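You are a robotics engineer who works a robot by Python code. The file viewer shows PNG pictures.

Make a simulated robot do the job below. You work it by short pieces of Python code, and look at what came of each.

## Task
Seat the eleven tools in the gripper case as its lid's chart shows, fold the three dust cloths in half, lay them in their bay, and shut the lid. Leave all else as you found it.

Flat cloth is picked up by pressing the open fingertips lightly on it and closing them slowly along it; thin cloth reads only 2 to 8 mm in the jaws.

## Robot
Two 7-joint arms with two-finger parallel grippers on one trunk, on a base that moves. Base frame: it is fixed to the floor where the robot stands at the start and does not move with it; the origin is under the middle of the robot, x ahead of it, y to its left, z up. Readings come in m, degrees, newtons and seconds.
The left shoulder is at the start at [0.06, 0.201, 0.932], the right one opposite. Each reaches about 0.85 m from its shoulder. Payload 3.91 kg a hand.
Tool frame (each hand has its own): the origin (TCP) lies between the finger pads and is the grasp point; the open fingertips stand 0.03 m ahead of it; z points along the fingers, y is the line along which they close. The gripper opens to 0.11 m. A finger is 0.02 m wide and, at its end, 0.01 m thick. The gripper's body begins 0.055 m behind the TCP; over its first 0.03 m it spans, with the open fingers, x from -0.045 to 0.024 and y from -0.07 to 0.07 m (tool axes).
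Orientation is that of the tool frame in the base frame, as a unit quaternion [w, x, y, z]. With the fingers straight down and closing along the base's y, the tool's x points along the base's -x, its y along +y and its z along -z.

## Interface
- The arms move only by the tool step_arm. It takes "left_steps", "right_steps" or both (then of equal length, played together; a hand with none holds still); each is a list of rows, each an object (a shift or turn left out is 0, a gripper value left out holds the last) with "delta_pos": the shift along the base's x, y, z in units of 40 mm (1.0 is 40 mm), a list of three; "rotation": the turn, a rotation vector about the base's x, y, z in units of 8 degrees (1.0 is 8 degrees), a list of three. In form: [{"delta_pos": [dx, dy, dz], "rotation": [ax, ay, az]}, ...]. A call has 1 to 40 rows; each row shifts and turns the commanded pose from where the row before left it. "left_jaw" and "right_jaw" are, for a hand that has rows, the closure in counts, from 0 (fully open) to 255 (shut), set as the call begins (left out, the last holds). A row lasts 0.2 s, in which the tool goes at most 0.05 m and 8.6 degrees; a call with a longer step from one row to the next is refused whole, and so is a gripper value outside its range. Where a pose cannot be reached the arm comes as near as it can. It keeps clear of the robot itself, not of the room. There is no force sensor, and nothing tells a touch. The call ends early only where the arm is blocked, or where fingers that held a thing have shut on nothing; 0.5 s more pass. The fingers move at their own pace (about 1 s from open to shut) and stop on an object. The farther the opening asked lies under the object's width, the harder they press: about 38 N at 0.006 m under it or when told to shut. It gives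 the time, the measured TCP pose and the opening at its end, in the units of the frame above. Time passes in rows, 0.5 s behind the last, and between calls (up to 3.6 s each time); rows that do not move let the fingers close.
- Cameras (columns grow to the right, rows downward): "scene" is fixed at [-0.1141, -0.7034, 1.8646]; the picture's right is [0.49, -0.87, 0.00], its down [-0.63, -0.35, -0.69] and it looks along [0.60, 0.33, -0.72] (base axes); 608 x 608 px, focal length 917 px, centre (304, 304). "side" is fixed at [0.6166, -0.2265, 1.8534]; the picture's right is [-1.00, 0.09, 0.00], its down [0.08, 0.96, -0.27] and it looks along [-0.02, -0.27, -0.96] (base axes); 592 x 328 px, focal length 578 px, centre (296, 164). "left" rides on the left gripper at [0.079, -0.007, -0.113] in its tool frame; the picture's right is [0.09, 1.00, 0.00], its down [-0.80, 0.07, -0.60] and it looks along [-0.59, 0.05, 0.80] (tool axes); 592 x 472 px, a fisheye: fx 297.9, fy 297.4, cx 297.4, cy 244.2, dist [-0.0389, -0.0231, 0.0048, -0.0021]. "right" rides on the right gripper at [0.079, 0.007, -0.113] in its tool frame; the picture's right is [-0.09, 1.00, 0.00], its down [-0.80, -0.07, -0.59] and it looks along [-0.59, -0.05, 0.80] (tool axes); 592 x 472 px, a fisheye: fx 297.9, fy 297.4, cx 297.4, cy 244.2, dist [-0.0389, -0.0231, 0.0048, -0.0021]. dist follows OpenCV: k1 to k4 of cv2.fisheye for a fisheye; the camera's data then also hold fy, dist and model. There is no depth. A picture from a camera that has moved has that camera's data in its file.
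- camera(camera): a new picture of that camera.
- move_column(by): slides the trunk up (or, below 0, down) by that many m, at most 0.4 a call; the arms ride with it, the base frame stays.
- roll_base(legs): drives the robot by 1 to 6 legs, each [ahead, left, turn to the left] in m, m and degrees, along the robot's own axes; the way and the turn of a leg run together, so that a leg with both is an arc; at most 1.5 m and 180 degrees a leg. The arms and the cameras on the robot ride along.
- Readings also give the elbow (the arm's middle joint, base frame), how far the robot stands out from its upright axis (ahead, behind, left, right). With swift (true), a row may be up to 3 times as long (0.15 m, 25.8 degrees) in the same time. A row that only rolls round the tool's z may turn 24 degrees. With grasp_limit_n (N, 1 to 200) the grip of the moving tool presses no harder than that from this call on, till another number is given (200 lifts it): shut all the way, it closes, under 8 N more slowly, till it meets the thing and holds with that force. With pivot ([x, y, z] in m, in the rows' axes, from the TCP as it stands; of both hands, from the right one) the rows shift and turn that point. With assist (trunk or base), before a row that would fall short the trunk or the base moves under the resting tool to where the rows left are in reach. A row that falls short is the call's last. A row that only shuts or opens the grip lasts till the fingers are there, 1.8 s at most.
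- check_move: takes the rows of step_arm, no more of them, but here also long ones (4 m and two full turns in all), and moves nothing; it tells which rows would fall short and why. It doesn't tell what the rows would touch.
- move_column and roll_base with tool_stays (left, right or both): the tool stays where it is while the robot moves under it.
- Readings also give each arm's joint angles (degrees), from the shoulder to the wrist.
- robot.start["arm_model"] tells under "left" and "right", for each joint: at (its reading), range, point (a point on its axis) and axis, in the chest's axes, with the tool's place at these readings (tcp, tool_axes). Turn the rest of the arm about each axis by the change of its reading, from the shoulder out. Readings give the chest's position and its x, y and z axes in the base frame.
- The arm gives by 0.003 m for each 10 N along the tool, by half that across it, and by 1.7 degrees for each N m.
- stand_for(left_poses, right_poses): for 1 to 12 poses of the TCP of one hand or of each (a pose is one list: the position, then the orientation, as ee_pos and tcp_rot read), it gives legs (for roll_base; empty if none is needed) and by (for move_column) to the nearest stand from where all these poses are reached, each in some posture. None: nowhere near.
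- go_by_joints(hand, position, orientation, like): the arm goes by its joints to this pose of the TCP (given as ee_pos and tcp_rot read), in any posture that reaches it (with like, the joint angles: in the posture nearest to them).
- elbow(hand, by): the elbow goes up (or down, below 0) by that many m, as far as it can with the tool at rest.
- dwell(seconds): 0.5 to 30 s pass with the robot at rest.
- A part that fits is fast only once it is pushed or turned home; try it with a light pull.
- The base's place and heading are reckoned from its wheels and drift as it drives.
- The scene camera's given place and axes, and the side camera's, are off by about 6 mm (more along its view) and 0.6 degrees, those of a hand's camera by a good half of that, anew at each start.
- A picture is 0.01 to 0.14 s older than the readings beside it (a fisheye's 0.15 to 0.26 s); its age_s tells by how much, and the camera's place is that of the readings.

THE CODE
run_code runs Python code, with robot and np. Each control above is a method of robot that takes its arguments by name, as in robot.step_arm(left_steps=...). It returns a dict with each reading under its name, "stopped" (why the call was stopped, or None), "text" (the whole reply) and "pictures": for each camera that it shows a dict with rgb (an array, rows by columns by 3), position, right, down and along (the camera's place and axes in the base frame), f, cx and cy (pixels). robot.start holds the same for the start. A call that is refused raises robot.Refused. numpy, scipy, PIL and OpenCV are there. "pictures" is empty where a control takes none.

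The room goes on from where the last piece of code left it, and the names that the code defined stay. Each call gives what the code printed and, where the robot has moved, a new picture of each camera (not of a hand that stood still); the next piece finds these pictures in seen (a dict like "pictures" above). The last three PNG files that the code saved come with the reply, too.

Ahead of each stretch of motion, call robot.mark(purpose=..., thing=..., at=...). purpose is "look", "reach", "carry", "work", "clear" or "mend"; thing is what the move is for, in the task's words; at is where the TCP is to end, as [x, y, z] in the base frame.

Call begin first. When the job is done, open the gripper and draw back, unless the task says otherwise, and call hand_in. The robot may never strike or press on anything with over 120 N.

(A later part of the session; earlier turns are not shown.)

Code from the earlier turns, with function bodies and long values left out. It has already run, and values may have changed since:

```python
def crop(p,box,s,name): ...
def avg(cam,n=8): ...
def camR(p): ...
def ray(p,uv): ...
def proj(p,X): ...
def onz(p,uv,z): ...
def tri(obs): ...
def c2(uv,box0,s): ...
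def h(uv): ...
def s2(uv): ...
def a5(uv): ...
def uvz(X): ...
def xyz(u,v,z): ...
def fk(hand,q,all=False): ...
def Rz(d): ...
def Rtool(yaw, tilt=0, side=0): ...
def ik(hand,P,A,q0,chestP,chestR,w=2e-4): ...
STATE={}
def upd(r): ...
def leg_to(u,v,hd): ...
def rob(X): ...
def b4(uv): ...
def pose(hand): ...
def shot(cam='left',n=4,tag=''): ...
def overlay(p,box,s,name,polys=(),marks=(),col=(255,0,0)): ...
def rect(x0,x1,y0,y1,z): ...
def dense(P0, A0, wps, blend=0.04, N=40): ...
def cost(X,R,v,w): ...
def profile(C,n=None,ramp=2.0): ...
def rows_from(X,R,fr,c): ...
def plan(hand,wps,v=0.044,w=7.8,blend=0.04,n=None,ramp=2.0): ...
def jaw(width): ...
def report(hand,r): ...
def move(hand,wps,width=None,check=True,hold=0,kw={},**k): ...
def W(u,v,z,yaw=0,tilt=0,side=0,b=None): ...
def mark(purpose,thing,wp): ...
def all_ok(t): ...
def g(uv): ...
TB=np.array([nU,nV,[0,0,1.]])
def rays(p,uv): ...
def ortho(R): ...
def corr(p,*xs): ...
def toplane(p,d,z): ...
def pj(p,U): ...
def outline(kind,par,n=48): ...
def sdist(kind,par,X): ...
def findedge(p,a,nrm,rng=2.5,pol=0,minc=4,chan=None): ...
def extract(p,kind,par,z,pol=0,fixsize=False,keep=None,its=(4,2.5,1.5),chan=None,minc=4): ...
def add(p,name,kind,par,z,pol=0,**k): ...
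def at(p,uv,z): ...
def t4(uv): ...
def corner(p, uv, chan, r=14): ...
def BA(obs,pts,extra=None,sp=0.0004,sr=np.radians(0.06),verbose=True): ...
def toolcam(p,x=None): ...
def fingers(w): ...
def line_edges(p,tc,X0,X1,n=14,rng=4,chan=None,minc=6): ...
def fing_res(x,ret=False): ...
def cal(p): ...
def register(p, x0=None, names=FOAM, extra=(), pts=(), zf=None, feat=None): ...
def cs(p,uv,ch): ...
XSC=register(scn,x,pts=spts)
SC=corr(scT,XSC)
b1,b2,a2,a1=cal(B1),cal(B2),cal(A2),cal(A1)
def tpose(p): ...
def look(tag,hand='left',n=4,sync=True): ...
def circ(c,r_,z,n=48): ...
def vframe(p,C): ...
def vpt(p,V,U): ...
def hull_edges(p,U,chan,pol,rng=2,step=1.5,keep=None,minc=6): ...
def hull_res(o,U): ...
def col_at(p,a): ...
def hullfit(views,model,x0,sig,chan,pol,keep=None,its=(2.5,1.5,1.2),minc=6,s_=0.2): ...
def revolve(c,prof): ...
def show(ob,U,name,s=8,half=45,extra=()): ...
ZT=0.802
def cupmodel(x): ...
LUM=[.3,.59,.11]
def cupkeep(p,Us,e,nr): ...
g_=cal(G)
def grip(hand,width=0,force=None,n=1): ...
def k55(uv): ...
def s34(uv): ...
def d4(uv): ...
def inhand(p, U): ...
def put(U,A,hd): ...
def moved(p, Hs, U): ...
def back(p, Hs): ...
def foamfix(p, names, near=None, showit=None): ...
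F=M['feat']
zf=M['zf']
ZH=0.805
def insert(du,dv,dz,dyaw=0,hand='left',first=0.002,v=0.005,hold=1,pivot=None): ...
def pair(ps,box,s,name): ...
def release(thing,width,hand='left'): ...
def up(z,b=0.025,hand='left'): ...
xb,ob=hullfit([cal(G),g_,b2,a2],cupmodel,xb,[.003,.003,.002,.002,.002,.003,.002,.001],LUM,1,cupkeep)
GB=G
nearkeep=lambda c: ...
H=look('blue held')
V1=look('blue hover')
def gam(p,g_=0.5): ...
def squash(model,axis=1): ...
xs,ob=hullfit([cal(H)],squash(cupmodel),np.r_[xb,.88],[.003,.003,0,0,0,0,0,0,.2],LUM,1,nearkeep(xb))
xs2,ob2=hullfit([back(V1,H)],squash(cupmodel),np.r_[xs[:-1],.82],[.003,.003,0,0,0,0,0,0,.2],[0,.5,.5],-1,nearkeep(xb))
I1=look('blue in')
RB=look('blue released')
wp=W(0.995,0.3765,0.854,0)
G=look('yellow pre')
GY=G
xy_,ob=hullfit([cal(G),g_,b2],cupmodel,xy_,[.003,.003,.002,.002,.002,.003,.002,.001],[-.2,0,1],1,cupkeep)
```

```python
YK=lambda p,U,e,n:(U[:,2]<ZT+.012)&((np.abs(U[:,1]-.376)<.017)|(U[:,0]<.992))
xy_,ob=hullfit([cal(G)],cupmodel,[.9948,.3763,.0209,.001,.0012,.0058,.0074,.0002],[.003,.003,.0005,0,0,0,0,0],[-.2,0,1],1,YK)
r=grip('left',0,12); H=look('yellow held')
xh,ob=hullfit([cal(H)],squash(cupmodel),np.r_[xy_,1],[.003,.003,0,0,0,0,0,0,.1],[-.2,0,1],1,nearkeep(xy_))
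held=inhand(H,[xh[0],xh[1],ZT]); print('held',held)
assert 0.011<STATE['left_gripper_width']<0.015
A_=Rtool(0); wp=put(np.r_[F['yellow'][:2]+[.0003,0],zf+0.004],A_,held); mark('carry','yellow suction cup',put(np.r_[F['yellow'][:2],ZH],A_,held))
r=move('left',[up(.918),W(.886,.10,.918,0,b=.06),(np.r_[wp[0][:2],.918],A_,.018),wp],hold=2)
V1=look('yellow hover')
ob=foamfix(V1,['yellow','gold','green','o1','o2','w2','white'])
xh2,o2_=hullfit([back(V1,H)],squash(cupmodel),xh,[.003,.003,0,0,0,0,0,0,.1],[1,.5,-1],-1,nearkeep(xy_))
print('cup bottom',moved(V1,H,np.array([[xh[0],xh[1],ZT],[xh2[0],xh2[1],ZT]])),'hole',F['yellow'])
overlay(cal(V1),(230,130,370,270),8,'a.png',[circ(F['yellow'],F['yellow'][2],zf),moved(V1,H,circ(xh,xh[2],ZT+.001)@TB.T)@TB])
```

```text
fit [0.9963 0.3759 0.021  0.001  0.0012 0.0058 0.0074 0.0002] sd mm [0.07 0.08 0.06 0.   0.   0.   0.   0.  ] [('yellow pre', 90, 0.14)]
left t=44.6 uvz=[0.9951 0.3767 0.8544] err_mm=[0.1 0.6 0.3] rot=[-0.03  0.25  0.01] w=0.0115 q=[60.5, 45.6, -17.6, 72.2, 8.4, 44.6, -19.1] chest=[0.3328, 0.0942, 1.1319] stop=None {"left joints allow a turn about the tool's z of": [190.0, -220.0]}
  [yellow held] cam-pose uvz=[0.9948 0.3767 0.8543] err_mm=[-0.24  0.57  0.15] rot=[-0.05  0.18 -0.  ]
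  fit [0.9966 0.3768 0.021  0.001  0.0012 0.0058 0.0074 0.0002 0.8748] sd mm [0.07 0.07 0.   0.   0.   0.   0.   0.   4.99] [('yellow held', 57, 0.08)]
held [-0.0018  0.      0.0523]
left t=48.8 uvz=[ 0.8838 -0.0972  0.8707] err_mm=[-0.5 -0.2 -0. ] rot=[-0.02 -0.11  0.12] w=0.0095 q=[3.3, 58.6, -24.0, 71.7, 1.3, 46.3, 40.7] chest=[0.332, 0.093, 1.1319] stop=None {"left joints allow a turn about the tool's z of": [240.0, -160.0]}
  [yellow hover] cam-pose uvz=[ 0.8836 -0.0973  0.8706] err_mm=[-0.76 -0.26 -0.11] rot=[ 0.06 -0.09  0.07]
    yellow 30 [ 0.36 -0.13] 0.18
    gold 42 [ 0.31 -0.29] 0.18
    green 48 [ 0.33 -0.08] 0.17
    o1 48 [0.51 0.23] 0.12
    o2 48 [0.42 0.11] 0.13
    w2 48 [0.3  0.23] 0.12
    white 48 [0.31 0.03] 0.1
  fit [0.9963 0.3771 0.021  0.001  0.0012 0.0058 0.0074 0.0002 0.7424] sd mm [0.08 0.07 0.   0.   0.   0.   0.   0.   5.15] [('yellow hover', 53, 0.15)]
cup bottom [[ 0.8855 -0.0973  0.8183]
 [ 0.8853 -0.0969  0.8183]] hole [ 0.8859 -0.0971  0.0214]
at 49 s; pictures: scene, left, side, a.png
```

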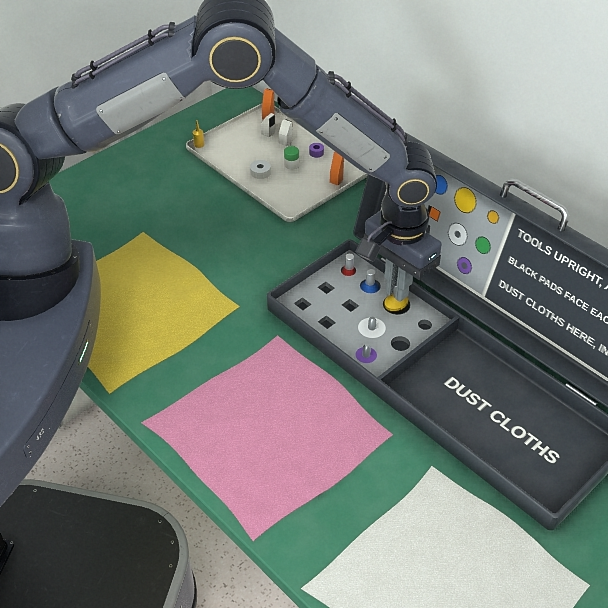

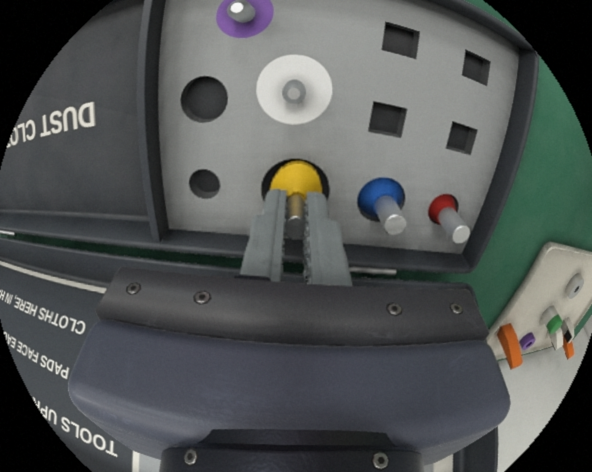

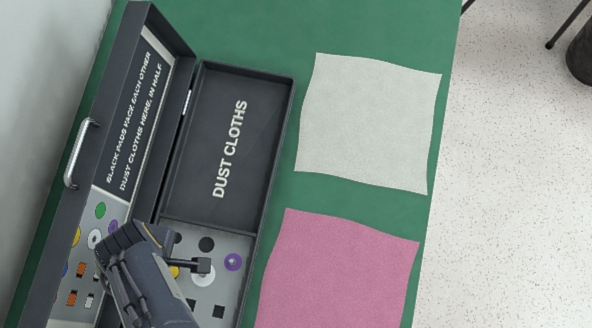

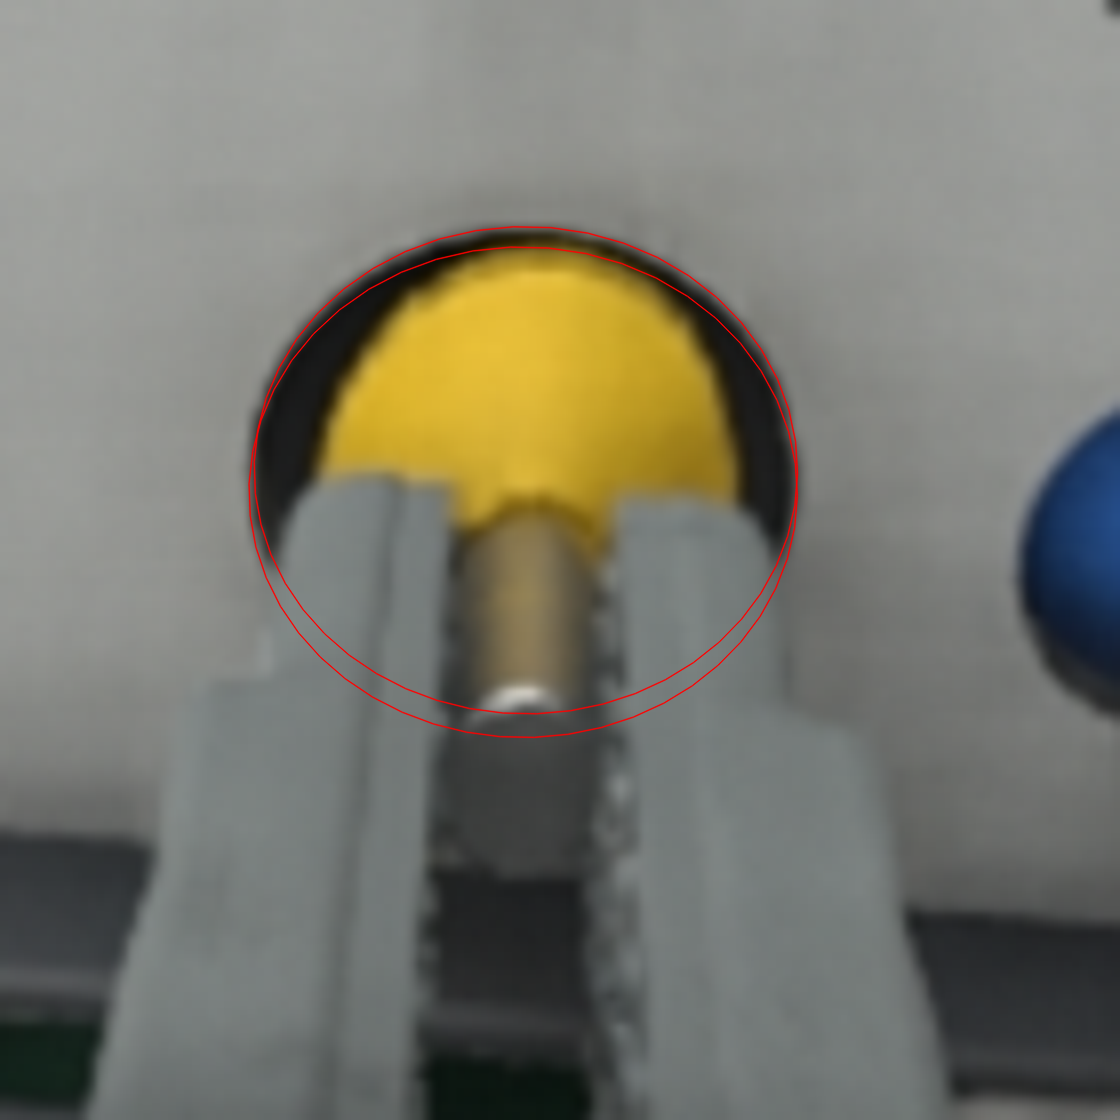

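```python
gy=cal(GY); gb=cal(GB)
for nm,p in [('gy',gy),('gb',gb),('g_',g_),('b2',b2),('b1',b1)]:
    o=extract(p,'c',F['t_greyh'][:3],F['t_greyh'][3],1,its=(2.5,1.5,1)); print(nm,'grey hole',o['par'],o['n'],round(o['rms'],2))
def greenmodel(x): return revolve(x[:2],[(x[2],x[3]),(x[2],x[4]-.0008),(x[2]-.0008,x[4])])
GCH=[.6,-.2,.6]
for nm,p in [('gy',gy),('b2',b2),('b1',b1)]:
    x,ob=hullfit([p],greenmodel,[1.0238,.2846,.014,.822,.8343],[.003,.003,.001,0,0],GCH,1)
xgr,ob=hullfit([gy,b2,b1,a2],greenmodel,[1.0238,.2846,.014,.822,.8343],[.003,.003,.001,.003,.003],GCH,1); show(ob,greenmodel(xgr),'a.png',s=8,half=32)
for nm,p in [('gy',gy),('gb',gb),('g_',g_),('b2',b2)]:
    x,ob=hullfit([p],cupmodel,[.9955,.3763,.0209,.001,.0012,.0058,.0074,.0002],[.003,.003,.0005,0,0,0,0,0],[-.2,0,1],1,YK if p is gy else cupkeep)
# oblique view from the scene camera of the hovering cup against its pocket
sh=corr(avg('scene',6),XSC); c=np.r_[F['yellow'][:2],zf]
overlay(sh,(372,280,422,325),22,'b.png',[circ(F['yellow'],.0214,zf),(moved(V1,H,squash(lambda x:circ(x,x[2],ZT+.0012)@TB.T)(xh2)))@TB])
```

```text
gy grey hole [0.9691 0.3085 0.0064] 48 0.09
gb grey hole [0.9673 0.3104 0.0062] 48 0.14
g_ grey hole [0.968  0.3092 0.0063] 48 0.1
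b2 grey hole [0.9677 0.3091 0.0062] 45 0.16
b1 grey hole [0.9677 0.3093 0.0062] 48 0.14
  fit [1.0256 0.2836 0.0142 0.822  0.8343] sd mm [0.13 0.11 0.08 0.   0.  ] [('yellow pre', 95, 0.39)]
  fit [1.024  0.2845 0.014  0.822  0.8343] sd mm [0.09 0.09 0.06 0.   0.  ] [('tray2', 78, 0.12)]
  fit [1.0242 0.2849 0.0141 0.822  0.8343] sd mm [0.13 0.12 0.09 0.   0.  ] [('tray1', 61, 0.13)]
  fit [1.0237 0.2846 0.0137 0.8224 0.836 ] sd mm [0.11 0.07 0.08 0.23 0.21] [('yellow pre', 90, 0.82), ('tray2', 78, 0.29), ('tray1', 61, 0.23), ('case2', 38, 0.36)]
  fit [0.9963 0.3759 0.021  0.001  0.0012 0.0058 0.0074 0.0002] sd mm [0.07 0.08 0.06 0.   0.   0.   0.   0.  ] [('yellow pre', 90, 0.14)]
  fit [0.994  0.3764 0.0203 0.001  0.0012 0.0058 0.0074 0.0002] sd mm [0.15 0.11 0.11 0.   0.   0.   0.   0.  ] [('blue pre', 74, 0.26)]
  fit [0.9952 0.3764 0.0209 0.001  0.0012 0.0058 0.0074 0.0002] sd mm [0.1  0.11 0.08 0.   0.   0.   0.   0.  ] [('red pre', 84, 0.1)]
  fit [0.9947 0.3765 0.0211 0.001  0.0012 0.0058 0.0074 0.0002] sd mm [0.09 0.09 0.07 0.   0.   0.   0.   0.  ] [('tray2', 91, 0.14)]
at 49 s; pictures: a.png, b.png
```

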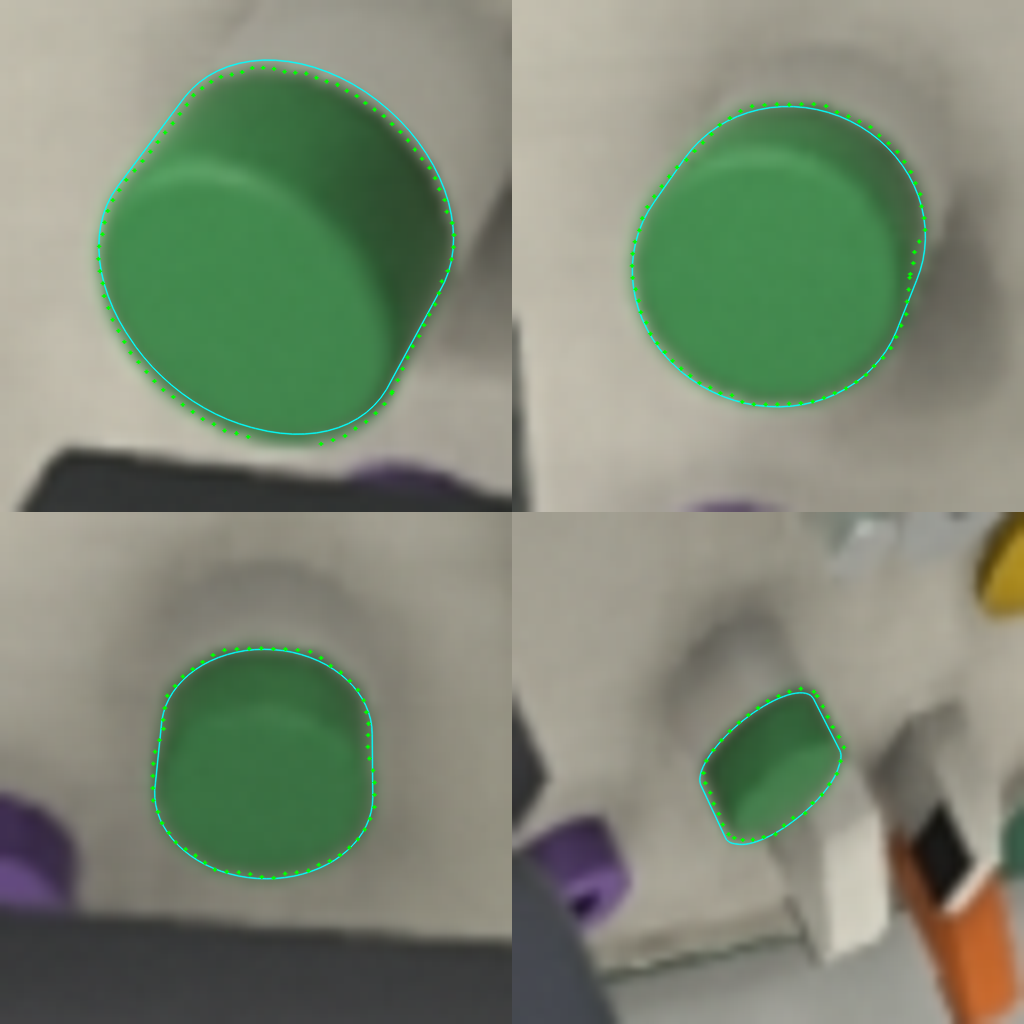

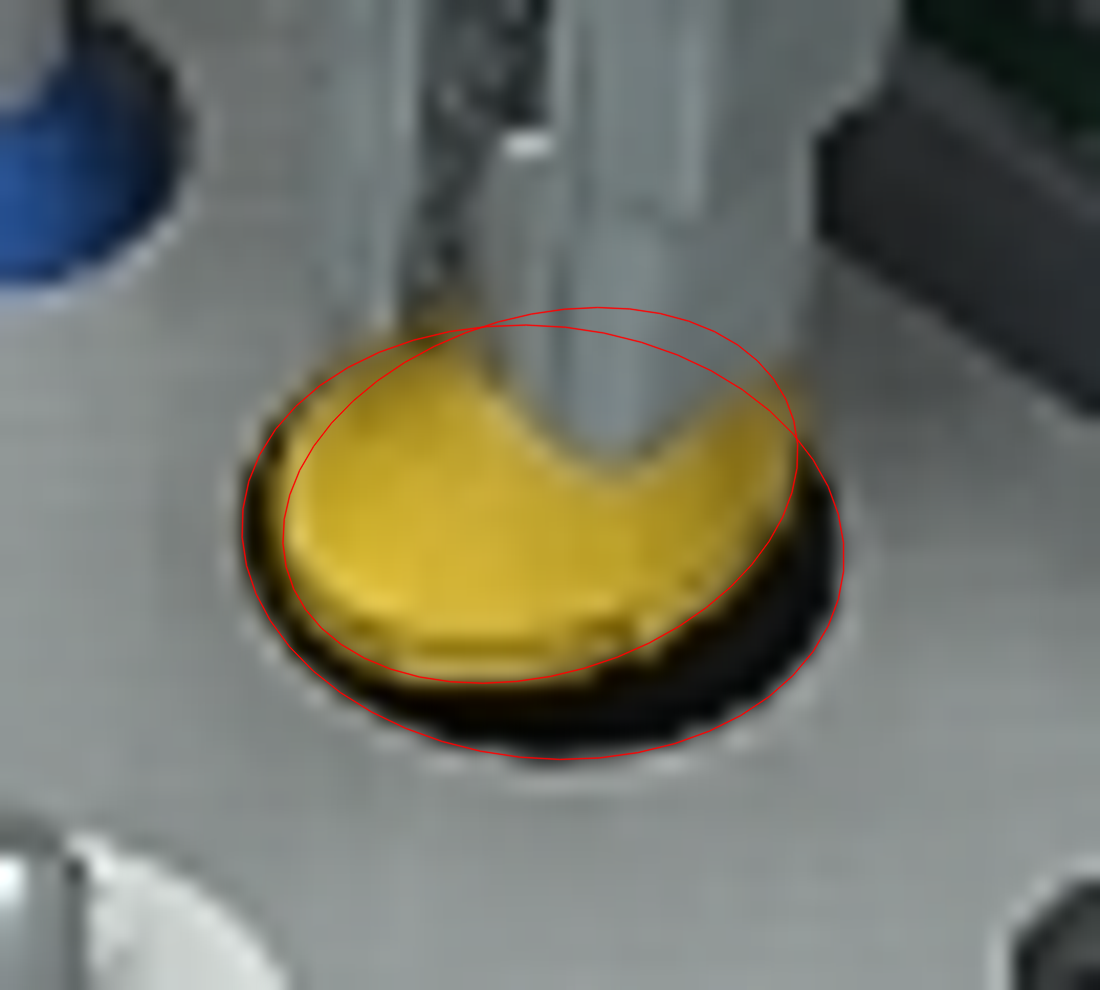

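```python
r=insert(0.0012,-0.0001,ZH-0.8186,v=0.004)
I1=look('yellow in')
ob=foamfix(I1,['green','gold','o2'])
print('cup bottom if unmoved',moved(I1,H,np.array([[xh[0],xh[1],ZT]])))
pair([V1,I1],(250,150,345,260),8,'a.png')
```

```text
left t=50.2 uvz=[ 0.8855 -0.0968  0.8567] err_mm=[ 0.7  0.6 -0.3] rot=[-0.05 -0.01  0.05] w=0.0095 q=[4.2, 60.3, -23.7, 70.9, 1.5, 45.2, 40.4] chest=[0.3321, 0.093, 1.1319] stop=None {"left joints allow a turn about the tool's z of": [240.0, -160.0]}
  [yellow in] cam-pose uvz=[ 0.8853 -0.0969  0.8566] err_mm=[ 0.48  0.48 -0.38] rot=[-0.02 -0.02  0.01]
    green 48 [-0.21  0.32] 0.11
    gold 48 [-0.68  0.16] 0.14
    o2 48 [-0.21 -0.39] 0.16
cup bottom if unmoved [[ 0.8872 -0.0969  0.8043]]
at 50 s; pictures: scene, left, side, a.png
```

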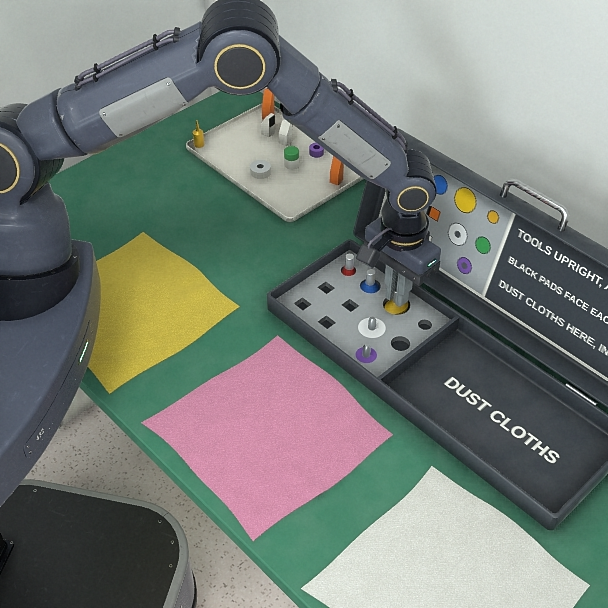

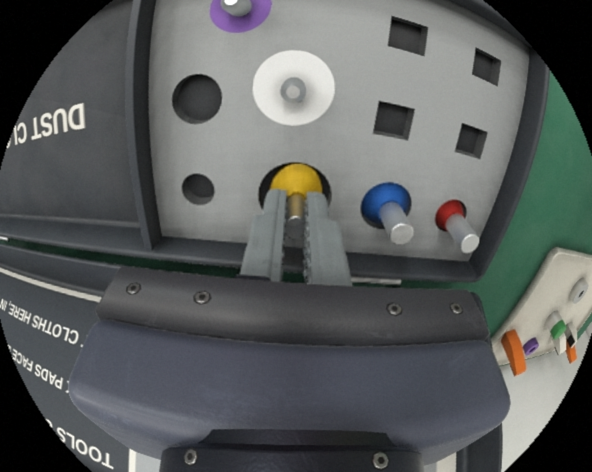

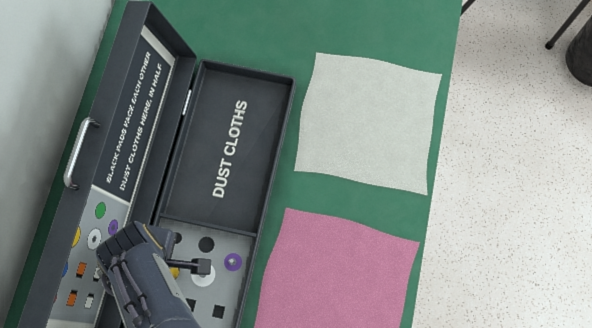

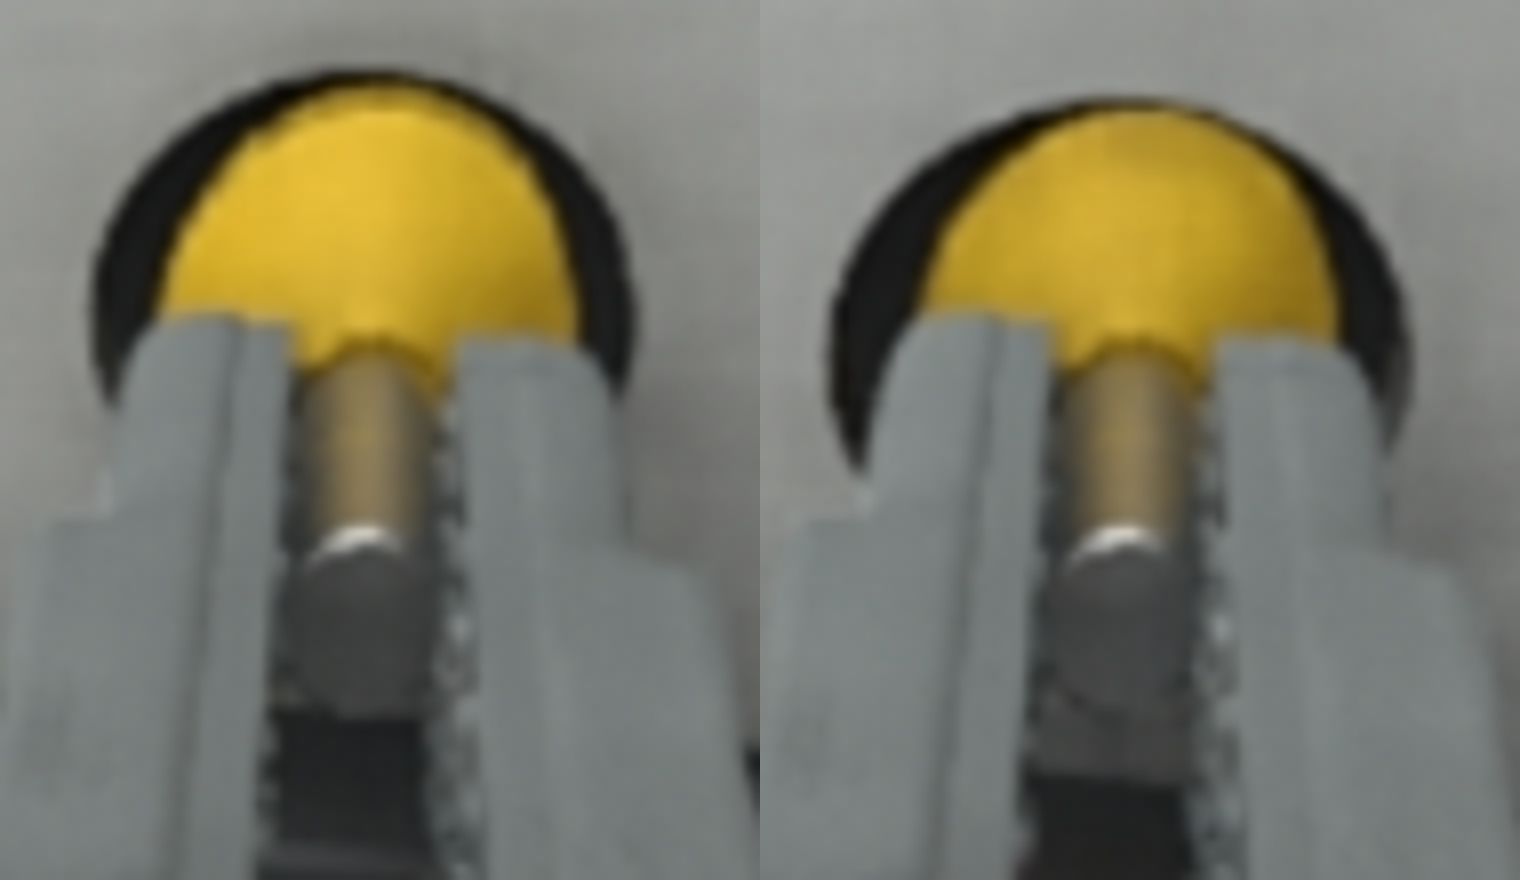

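```python
release('yellow suction cup',0.032); RY=look('yellow released'); pair([I1,RY],(245,140,350,260),7,'b.png')
def goldmodel(x): return revolve(x[:2],[(x[2]-.001,ZT),(x[2],ZT+.0012),(x[2],x[3]),(x[2]-.005,x[3]+.003)])
gk=lambda p,U,e,n:(U[:,2]<.829)
xgo,ob=hullfit([gb,gy,b2,g_],goldmodel,[.9402,.453,.0097,.830],[.003,.003,.002,.003],[-.2,0,1],1,gk); show(ob,goldmodel(xgo),'a.png',s=7,half=40)
for nm,o in {'tray nl':[(gy,(458.5,101)),(gb,(455,187)),(SC,a5((82,366)))],'tray nr':[(g_,(190,129)),(b1,g((700,262))),(SC,a5((600,745))),(b2,g((335,112)))]}.items(): X,e=tri(o); print(nm,uvz(X),e)
print([uvz(onz(gy,uv,.812)) for uv in [(446,160),(430,215),(400,85),(300,58)]])
```

```text
left t=50.9 uvz=[ 0.8852 -0.0969  0.857 ] err_mm=[-0.1  0.1  0.4] rot=[ 0.09 -0.02  0.04] w=0.0324 q=[4.1, 60.3, -23.7, 70.9, 1.5, 45.3, 40.5] chest=[0.3321, 0.093, 1.1319] stop=None {"left joints allow a turn about the tool's z of": [240.0, -160.0]}
  [yellow released] cam-pose uvz=[ 0.885  -0.097   0.8569] err_mm=[-0.3  -0.08  0.28] rot=[ 0.05  0.02 -0.  ]
  fit [0.94   0.4512 0.0089 0.83  ] sd mm [0.06 0.09 0.05 3.  ] [('blue pre', 58, 0.19), ('yellow pre', 22, 0.72), ('tray2', 39, 0.23), ('red pre', 48, 0.2)]
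tray nl [0.9196 0.4648 0.809 ] [array([ 0.4, -1.6]), array([0.4, 2.7]), array([0.1, 0.6])]
tray nr [0.9114 0.1735 0.8078] [array([-0.9, -0.6]), array([-1.3, -0.3]), array([-0.6, -0.2]), array([0.7, 0.5])]
[array([0.959 , 0.4639, 0.812 ]), array([0.998 , 0.4646, 0.812 ]), array([0.9212, 0.4251, 0.812 ]), array([0.9152, 0.3716, 0.812 ])]
at 51 s; pictures: scene, left, side, b.png, a.png
```

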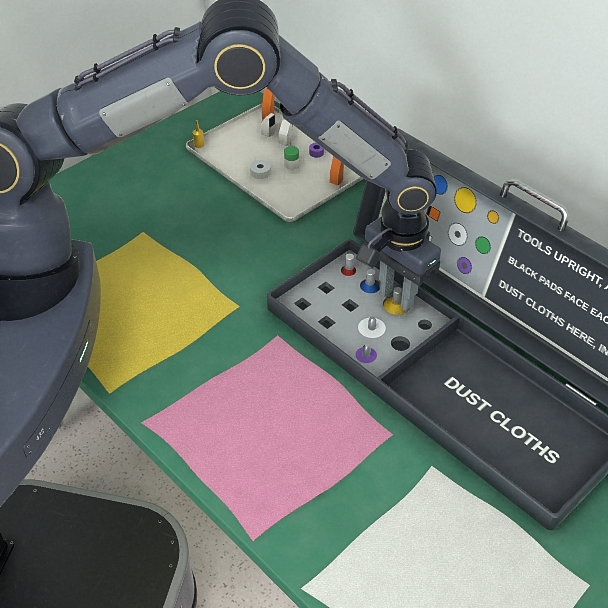

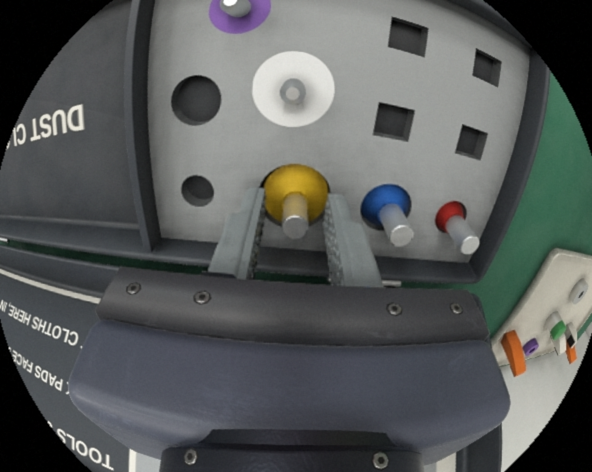

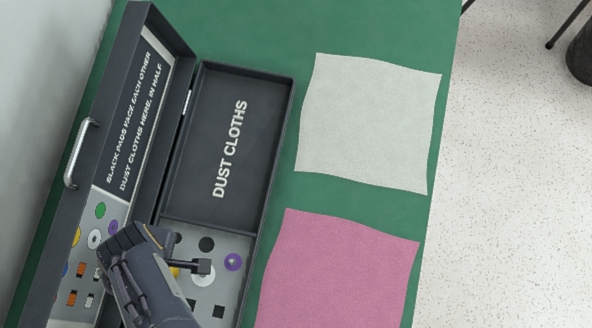

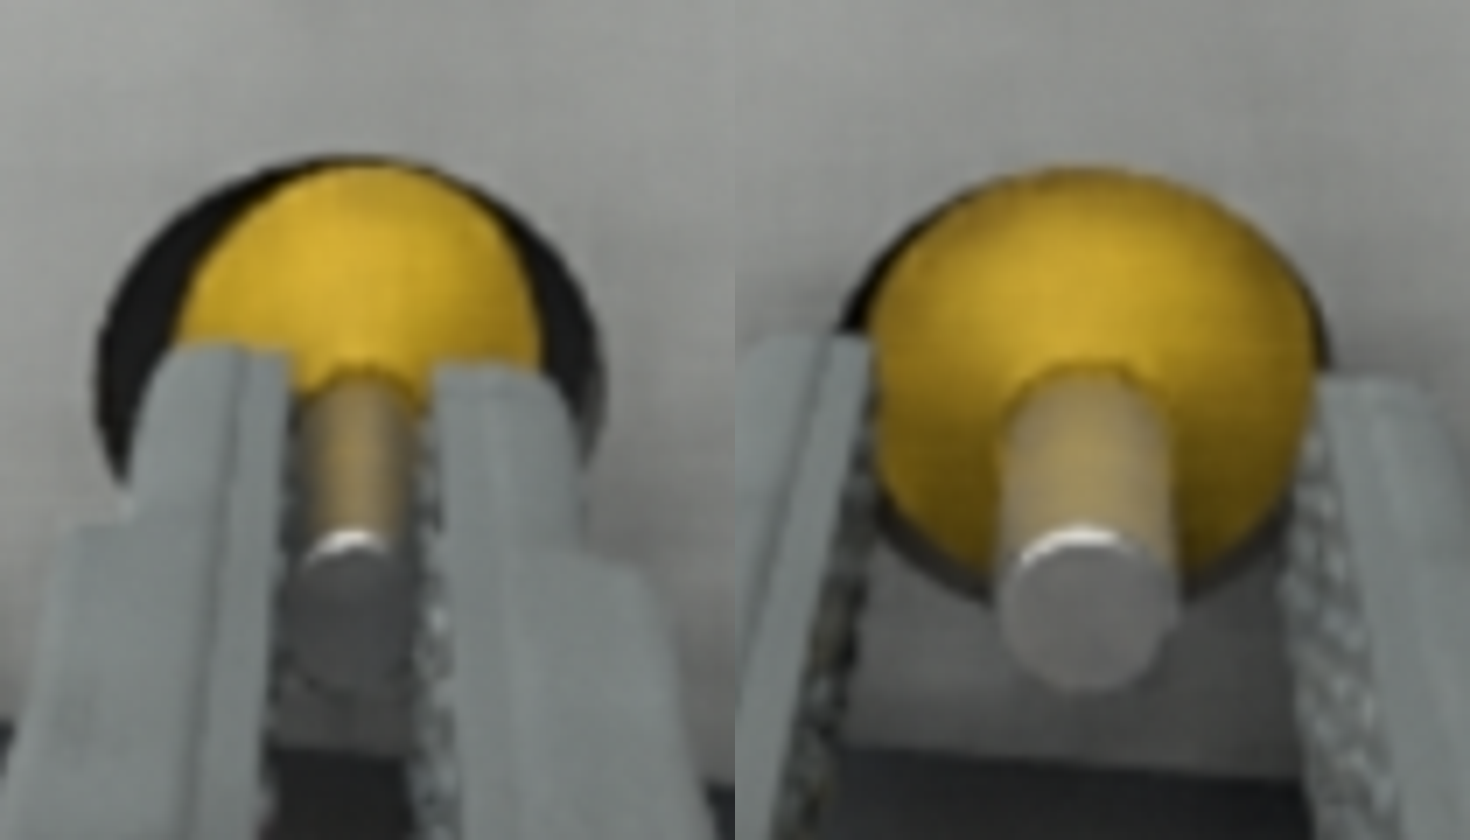

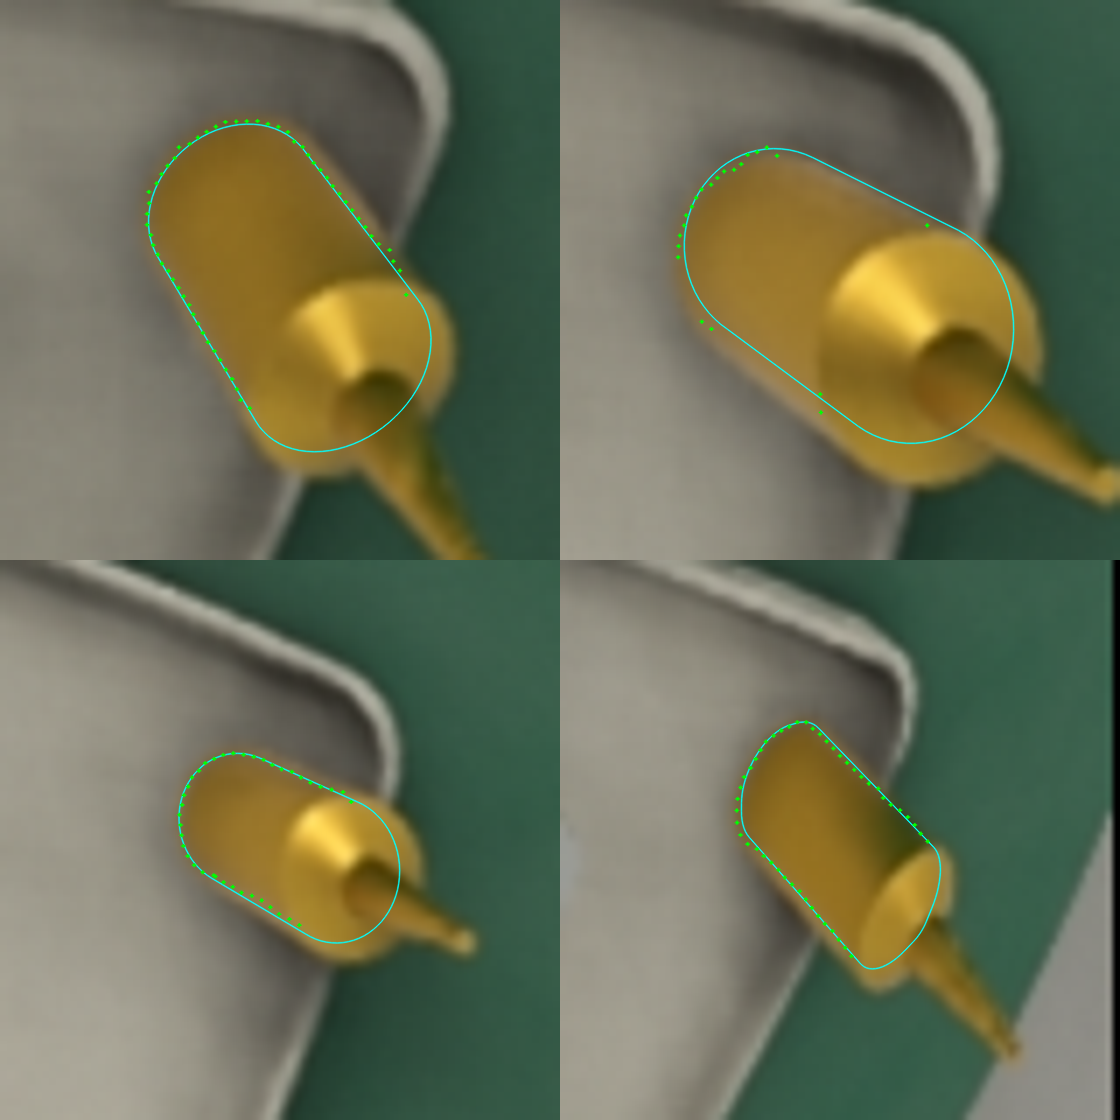

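```python
RBc=[1,0,-1]
xgo,ob=hullfit([gb,b2,g_],goldmodel,[.9402,.4528,.0098,.832],[.003,.003,.002,.003],RBc,-1)
wp=W(xgo[0],xgo[1],0.846,0); mark('reach','brass nozzle',wp)
r=move('left',[up(0.908,.018),W(.89,.10,.912,0,b=.06),W(xgo[0],xgo[1],.912,0,b=.018),wp],width=0.036,hold=2); G=look('gold pre'); GG=G
x1,ob=hullfit([cal(G)],goldmodel,xgo,[.003,.003,.001,0],RBc,-1); show(ob,goldmodel(x1),'a.png',s=8,half=60)
```

```text
fit [0.9404 0.452  0.0097 0.8321] sd mm [0.09 0.11 0.06 0.23] [('blue pre', 91, 0.23), ('tray2', 65, 0.51), ('red pre', 68, 0.33)]
left t=55.6 uvz=[0.9405 0.4523 0.8456] err_mm=[ 0.1  0.2 -0.4] rot=[-0.11  0.02  0.01] w=0.0354 q=[71.6, 42.5, -15.0, 79.5, 11.1, 39.6, -31.5] chest=[0.3328, 0.0945, 1.1319] stop=None {"left joints allow a turn about the tool's z of": [180.0, -230.0]}
  [gold pre] cam-pose uvz=[0.9403 0.4522 0.8455] err_mm=[-0.14  0.17 -0.48] rot=[-0.02  0.04  0.02]
  fit [0.9407 0.4528 0.0098 0.8321] sd mm [0.09 0.06 0.05 0.  ] [('gold pre', 101, 0.26)]
at 56 s; pictures: scene, left, side, a.png
```

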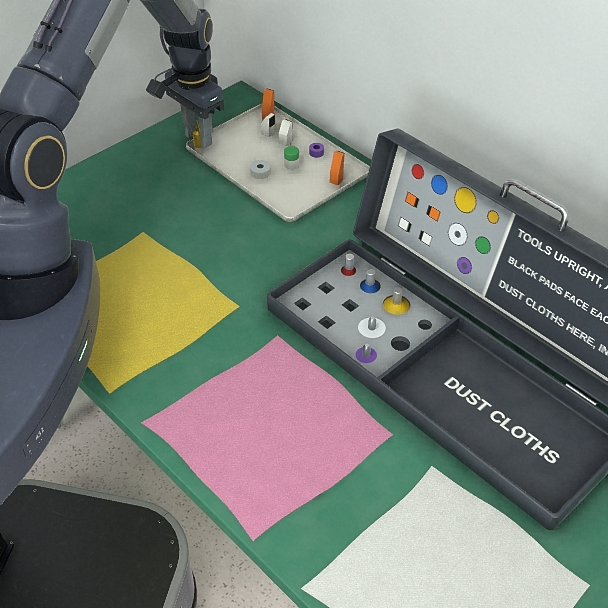

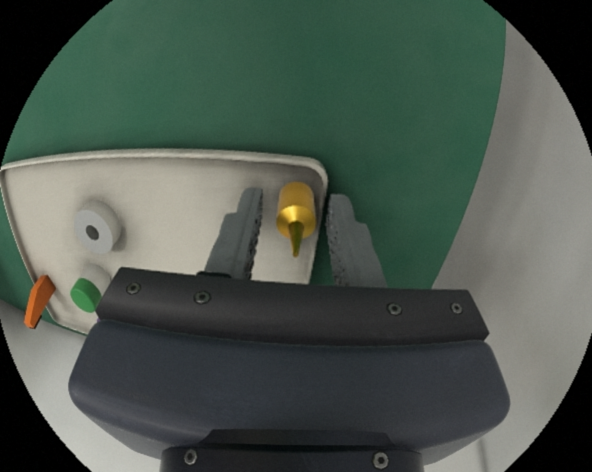

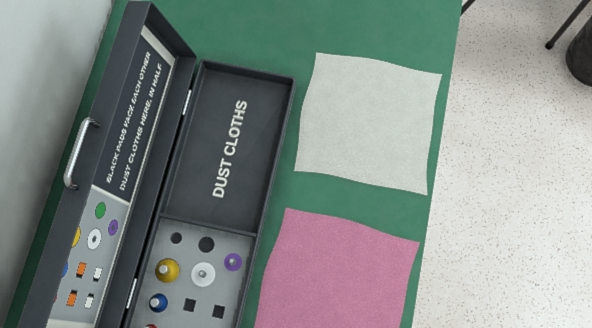

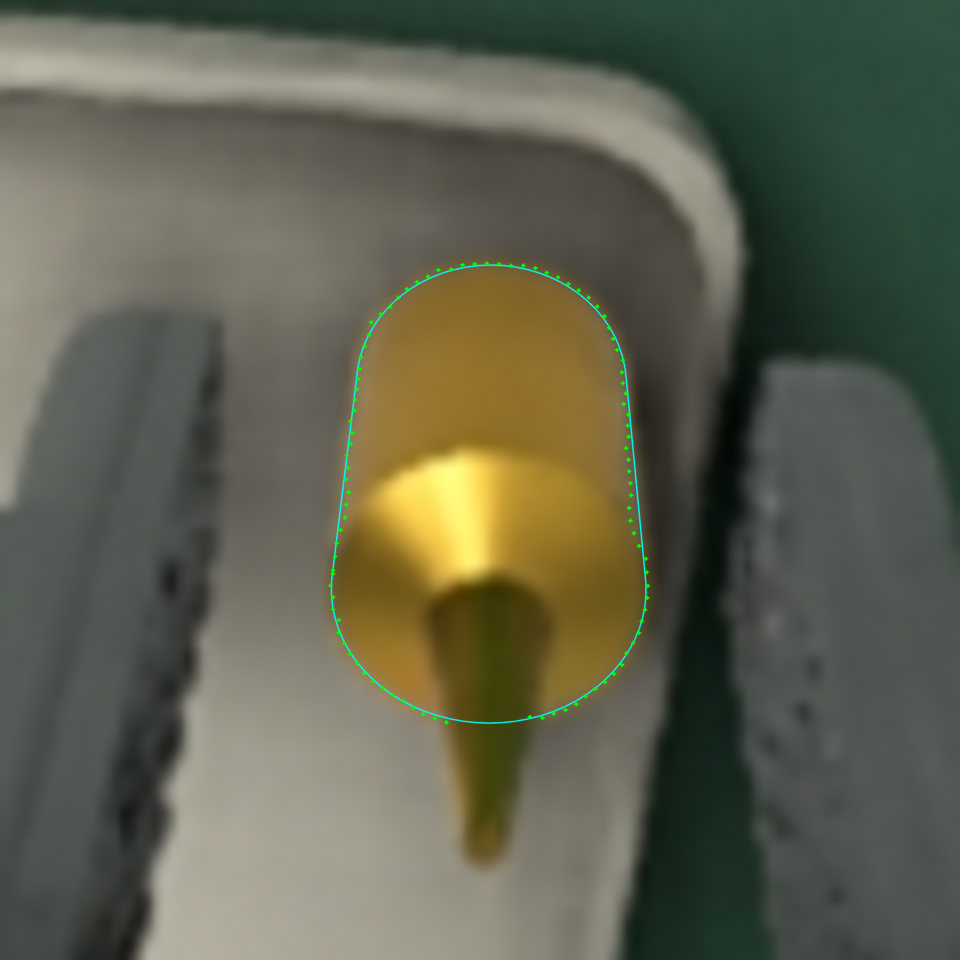

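```python
r=grip('left',0,12); H=look('gold held')
gk=lambda c:(lambda p,U,e,n:(np.abs(U[:,1]-c[1])<.0075))
xh,ob=hullfit([cal(H)],goldmodel,x1,[.003,.003,0,0],RBc,-1,gk(x1))
held=inhand(H,[xh[0],xh[1],ZT]); print('held',held)
assert 0.017<STATE['left_gripper_width']<0.021 and abs(held[1])<.0006
A_=Rtool(0); wp=put(np.r_[F['gold'][:2]+[.0004,0],zf+0.004],A_,held); mark('carry','brass nozzle',put(np.r_[F['gold'][:2],ZH],A_,held))
r=move('left',[up(.91),W(.883,.10,.91,0,b=.06),(np.r_[wp[0][:2],.91],A_,.018),wp],hold=2)
V1=look('gold hover')
ob=foamfix(V1,['gold','green','purple','o2','w2','white'])
xh2,o2_=hullfit([back(V1,H)],goldmodel,xh,[.003,.003,0,0],RBc,-1,gk(xh))
print('bottom',moved(V1,H,np.array([[xh[0],xh[1],ZT],[xh2[0],xh2[1],ZT]])),'hole',F['gold'])
overlay(cal(V1),(230,130,370,270),8,'a.png',[circ(F['gold'],F['gold'][2],zf),moved(V1,H,circ(xh,xh[2],ZT+.001)@TB.T)@TB])
```

```text
left t=57.2 uvz=[0.9405 0.4523 0.8464] err_mm=[0.2 0.1 0.9] rot=[-0.2  0.1  0.1] w=0.0193 q=[71.8, 42.5, -14.8, 79.3, 11.2, 39.9, -31.7] chest=[0.3325, 0.0945, 1.1319] stop=None {"left joints allow a turn about the tool's z of": [180.0, -230.0]}
  [gold held] cam-pose uvz=[0.9403 0.4522 0.8463] err_mm=[0.02 0.   0.74] rot=[-0.25  0.02  0.03]
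  fit [0.9415 0.4522 0.0098 0.8321] sd mm [0.06 0.09 0.   0.  ] [('gold held', 35, 0.13)]
held [-0.0012  0.0002  0.0443]
left t=61.9 uvz=[ 0.8844 -0.157   0.8626] err_mm=[-0.  -1.  -0.1] rot=[ 0.    0.   -0.11] w=0.0193 q=[1.7, 66.7, -23.5, 57.7, 2.3, 53.4, 44.6] chest=[0.332, 0.0928, 1.1319] stop=None {"left joints allow a turn about the tool's z of": [240.0, -150.0]}
  [gold hover] cam-pose uvz=[ 0.8841 -0.1571  0.8626] err_mm=[-0.22 -1.06 -0.08] rot=[ 0.08 -0.01 -0.09]
    gold 20 [ 0.19 -0.4 ] 0.22
    green 48 [ 0.33 -0.24] 0.14
    purple 35 [0.29 0.05] 0.17
    o2 48 [0.34 0.05] 0.11
    w2 48 [0.25 0.19] 0.09
    white 48 [0.27 0.06] 0.1
  fit [0.9412 0.452  0.0098 0.8321] sd mm [0.08 0.12 0.   0.  ] [('gold hover', 36, 0.26)]
bottom [[ 0.8853 -0.1568  0.8184]
 [ 0.8851 -0.157   0.8183]] hole [ 0.8852 -0.1558  0.0103]
at 62 s; pictures: scene, left, side, a.png
```

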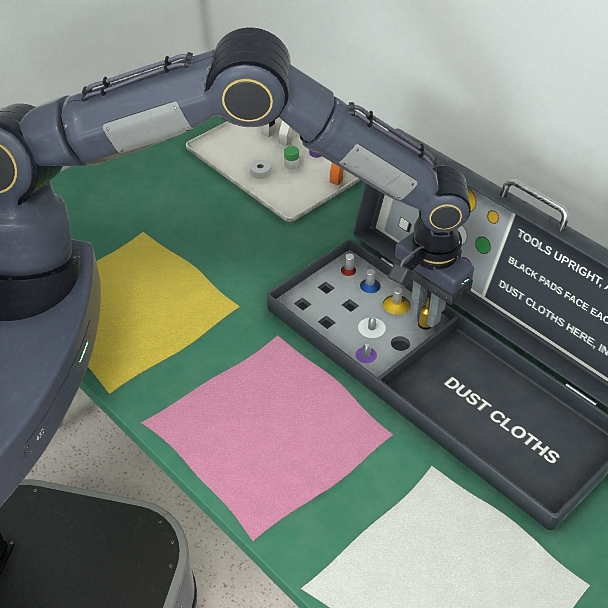

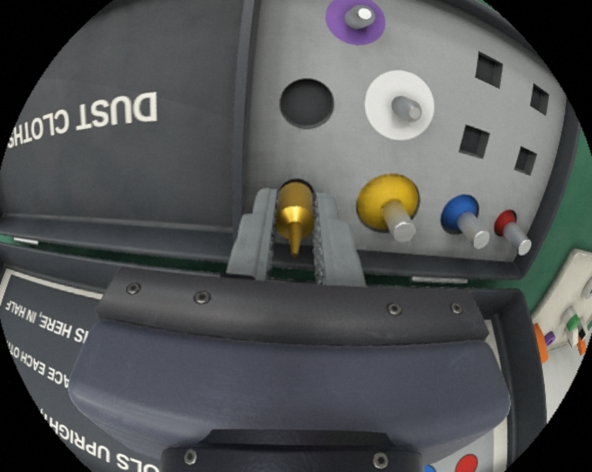

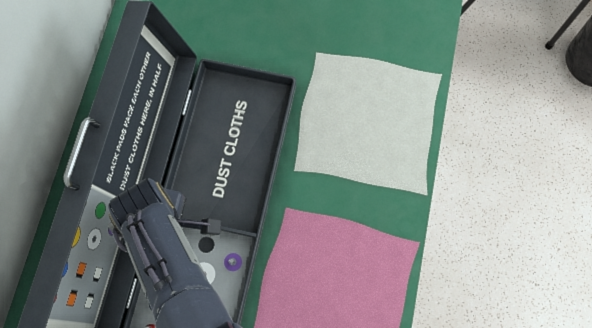

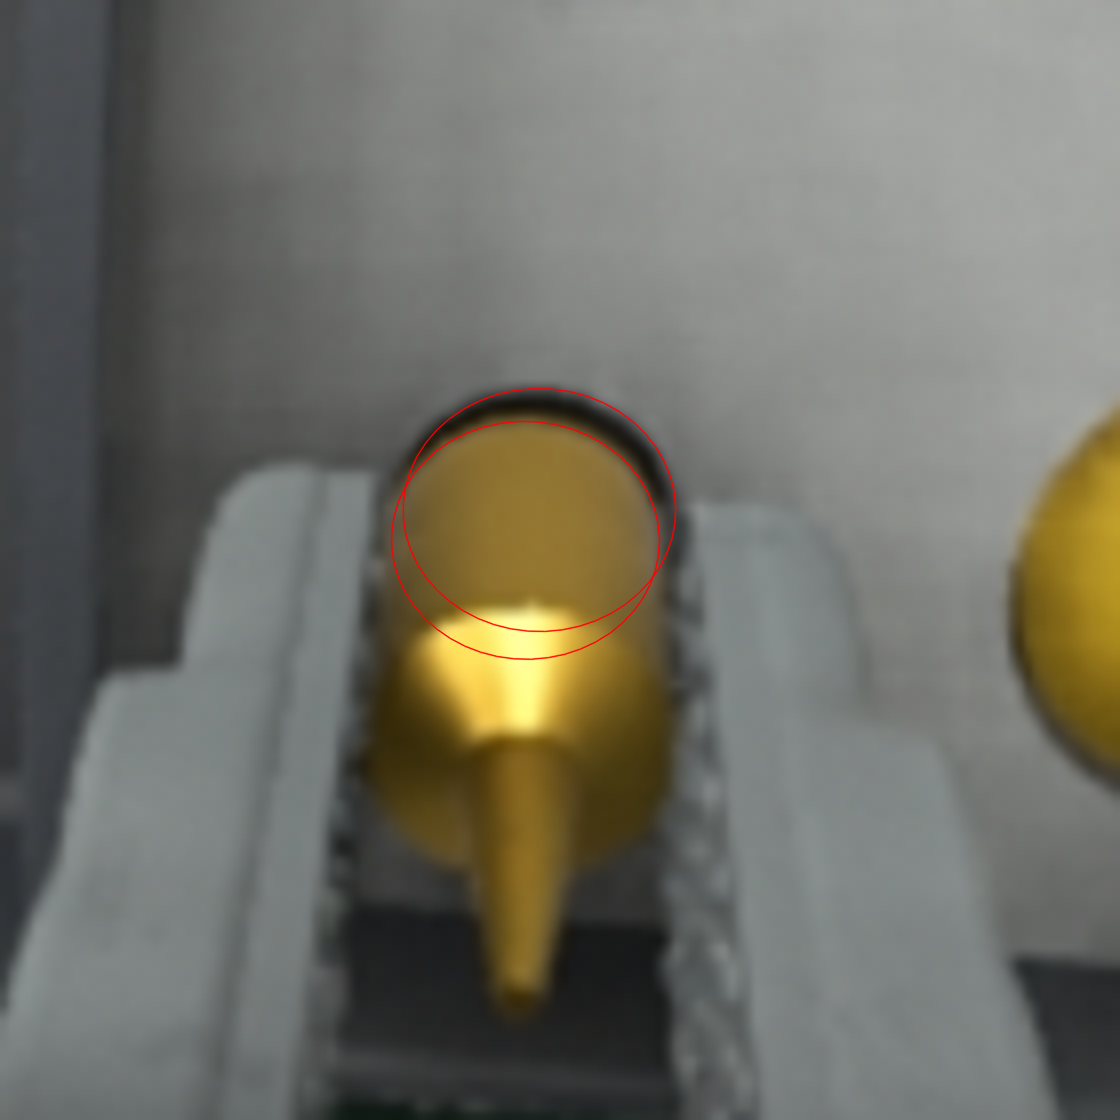

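```python
r=insert(0.0003,0.0005,ZH+.0003-0.8184,v=0.004)
I1=look('gold in')
ob=foamfix(I1,['green','white','o2'])
print('bottom if unmoved',moved(I1,H,np.array([[xh[0],xh[1],ZT]])))
pair([V1,I1],(250,160,345,270),8,'a.png')
def ringmodel(x): return revolve(x[:2],[(x[2],ZT),(x[2],x[3])])
xp,ob=hullfit([b2,a2,cal(RY)],ringmodel,[1.0809,.2785,.0145,.8178],[.003,.003,.002,.003],[0,1,0],1); show(ob,ringmodel(xp),'b.png',s=8,half=30)
gg=cal(GG)
for nm,p in [('gy',gy),('g_',g_),('b2',b2),('b1',b1),('gg',gg)]:
    o=extract(p,'c',[.9677,.3091,.02],.8161,0,its=(2.5,1.5,1)); print(nm,'grey top',o['par'],o['n'],round(o['rms'],2))
```

```text
left t=63.2 uvz=[ 0.8851 -0.1558  0.8493] err_mm=[ 0.7  0.8 -0.2] rot=[-0.07  0.04 -0.01] w=0.0193 q=[2.5, 68.1, -23.3, 57.3, 2.4, 52.3, 44.4] chest=[0.3319, 0.0928, 1.1319] stop=None {"left joints allow a turn about the tool's z of": [240.0, -150.0]}
  [gold in] cam-pose uvz=[ 0.8849 -0.1558  0.8493] err_mm=[ 0.44  0.81 -0.26] rot=[-0.06  0.04  0.01]
    green 48 [ 0.04 -0.34] 0.11
    white 48 [-0.03 -0.26] 0.12
    o2 48 [ 0.03 -0.64] 0.12
bottom if unmoved [[ 0.8861 -0.1556  0.805 ]]
  fit [1.082  0.2781 0.0137 0.8161] sd mm [0.14 0.11 0.1  0.24] [('tray2', 64, 0.14), ('case2', 21, 0.17), ('yellow released', 35, 0.23)]
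gy grey top [0.969  0.3086 0.019 ] 48 0.17
g_ grey top [0.9681 0.3091 0.0189] 48 0.2
b2 grey top [0.9675 0.3092 0.019 ] 46 0.22
b1 grey top [0.9676 0.3091 0.019 ] 48 0.19
gg grey top [0.9681 0.3097 0.0189] 34 0.24
at 63 s; pictures: scene, left, side, a.png, b.png
```

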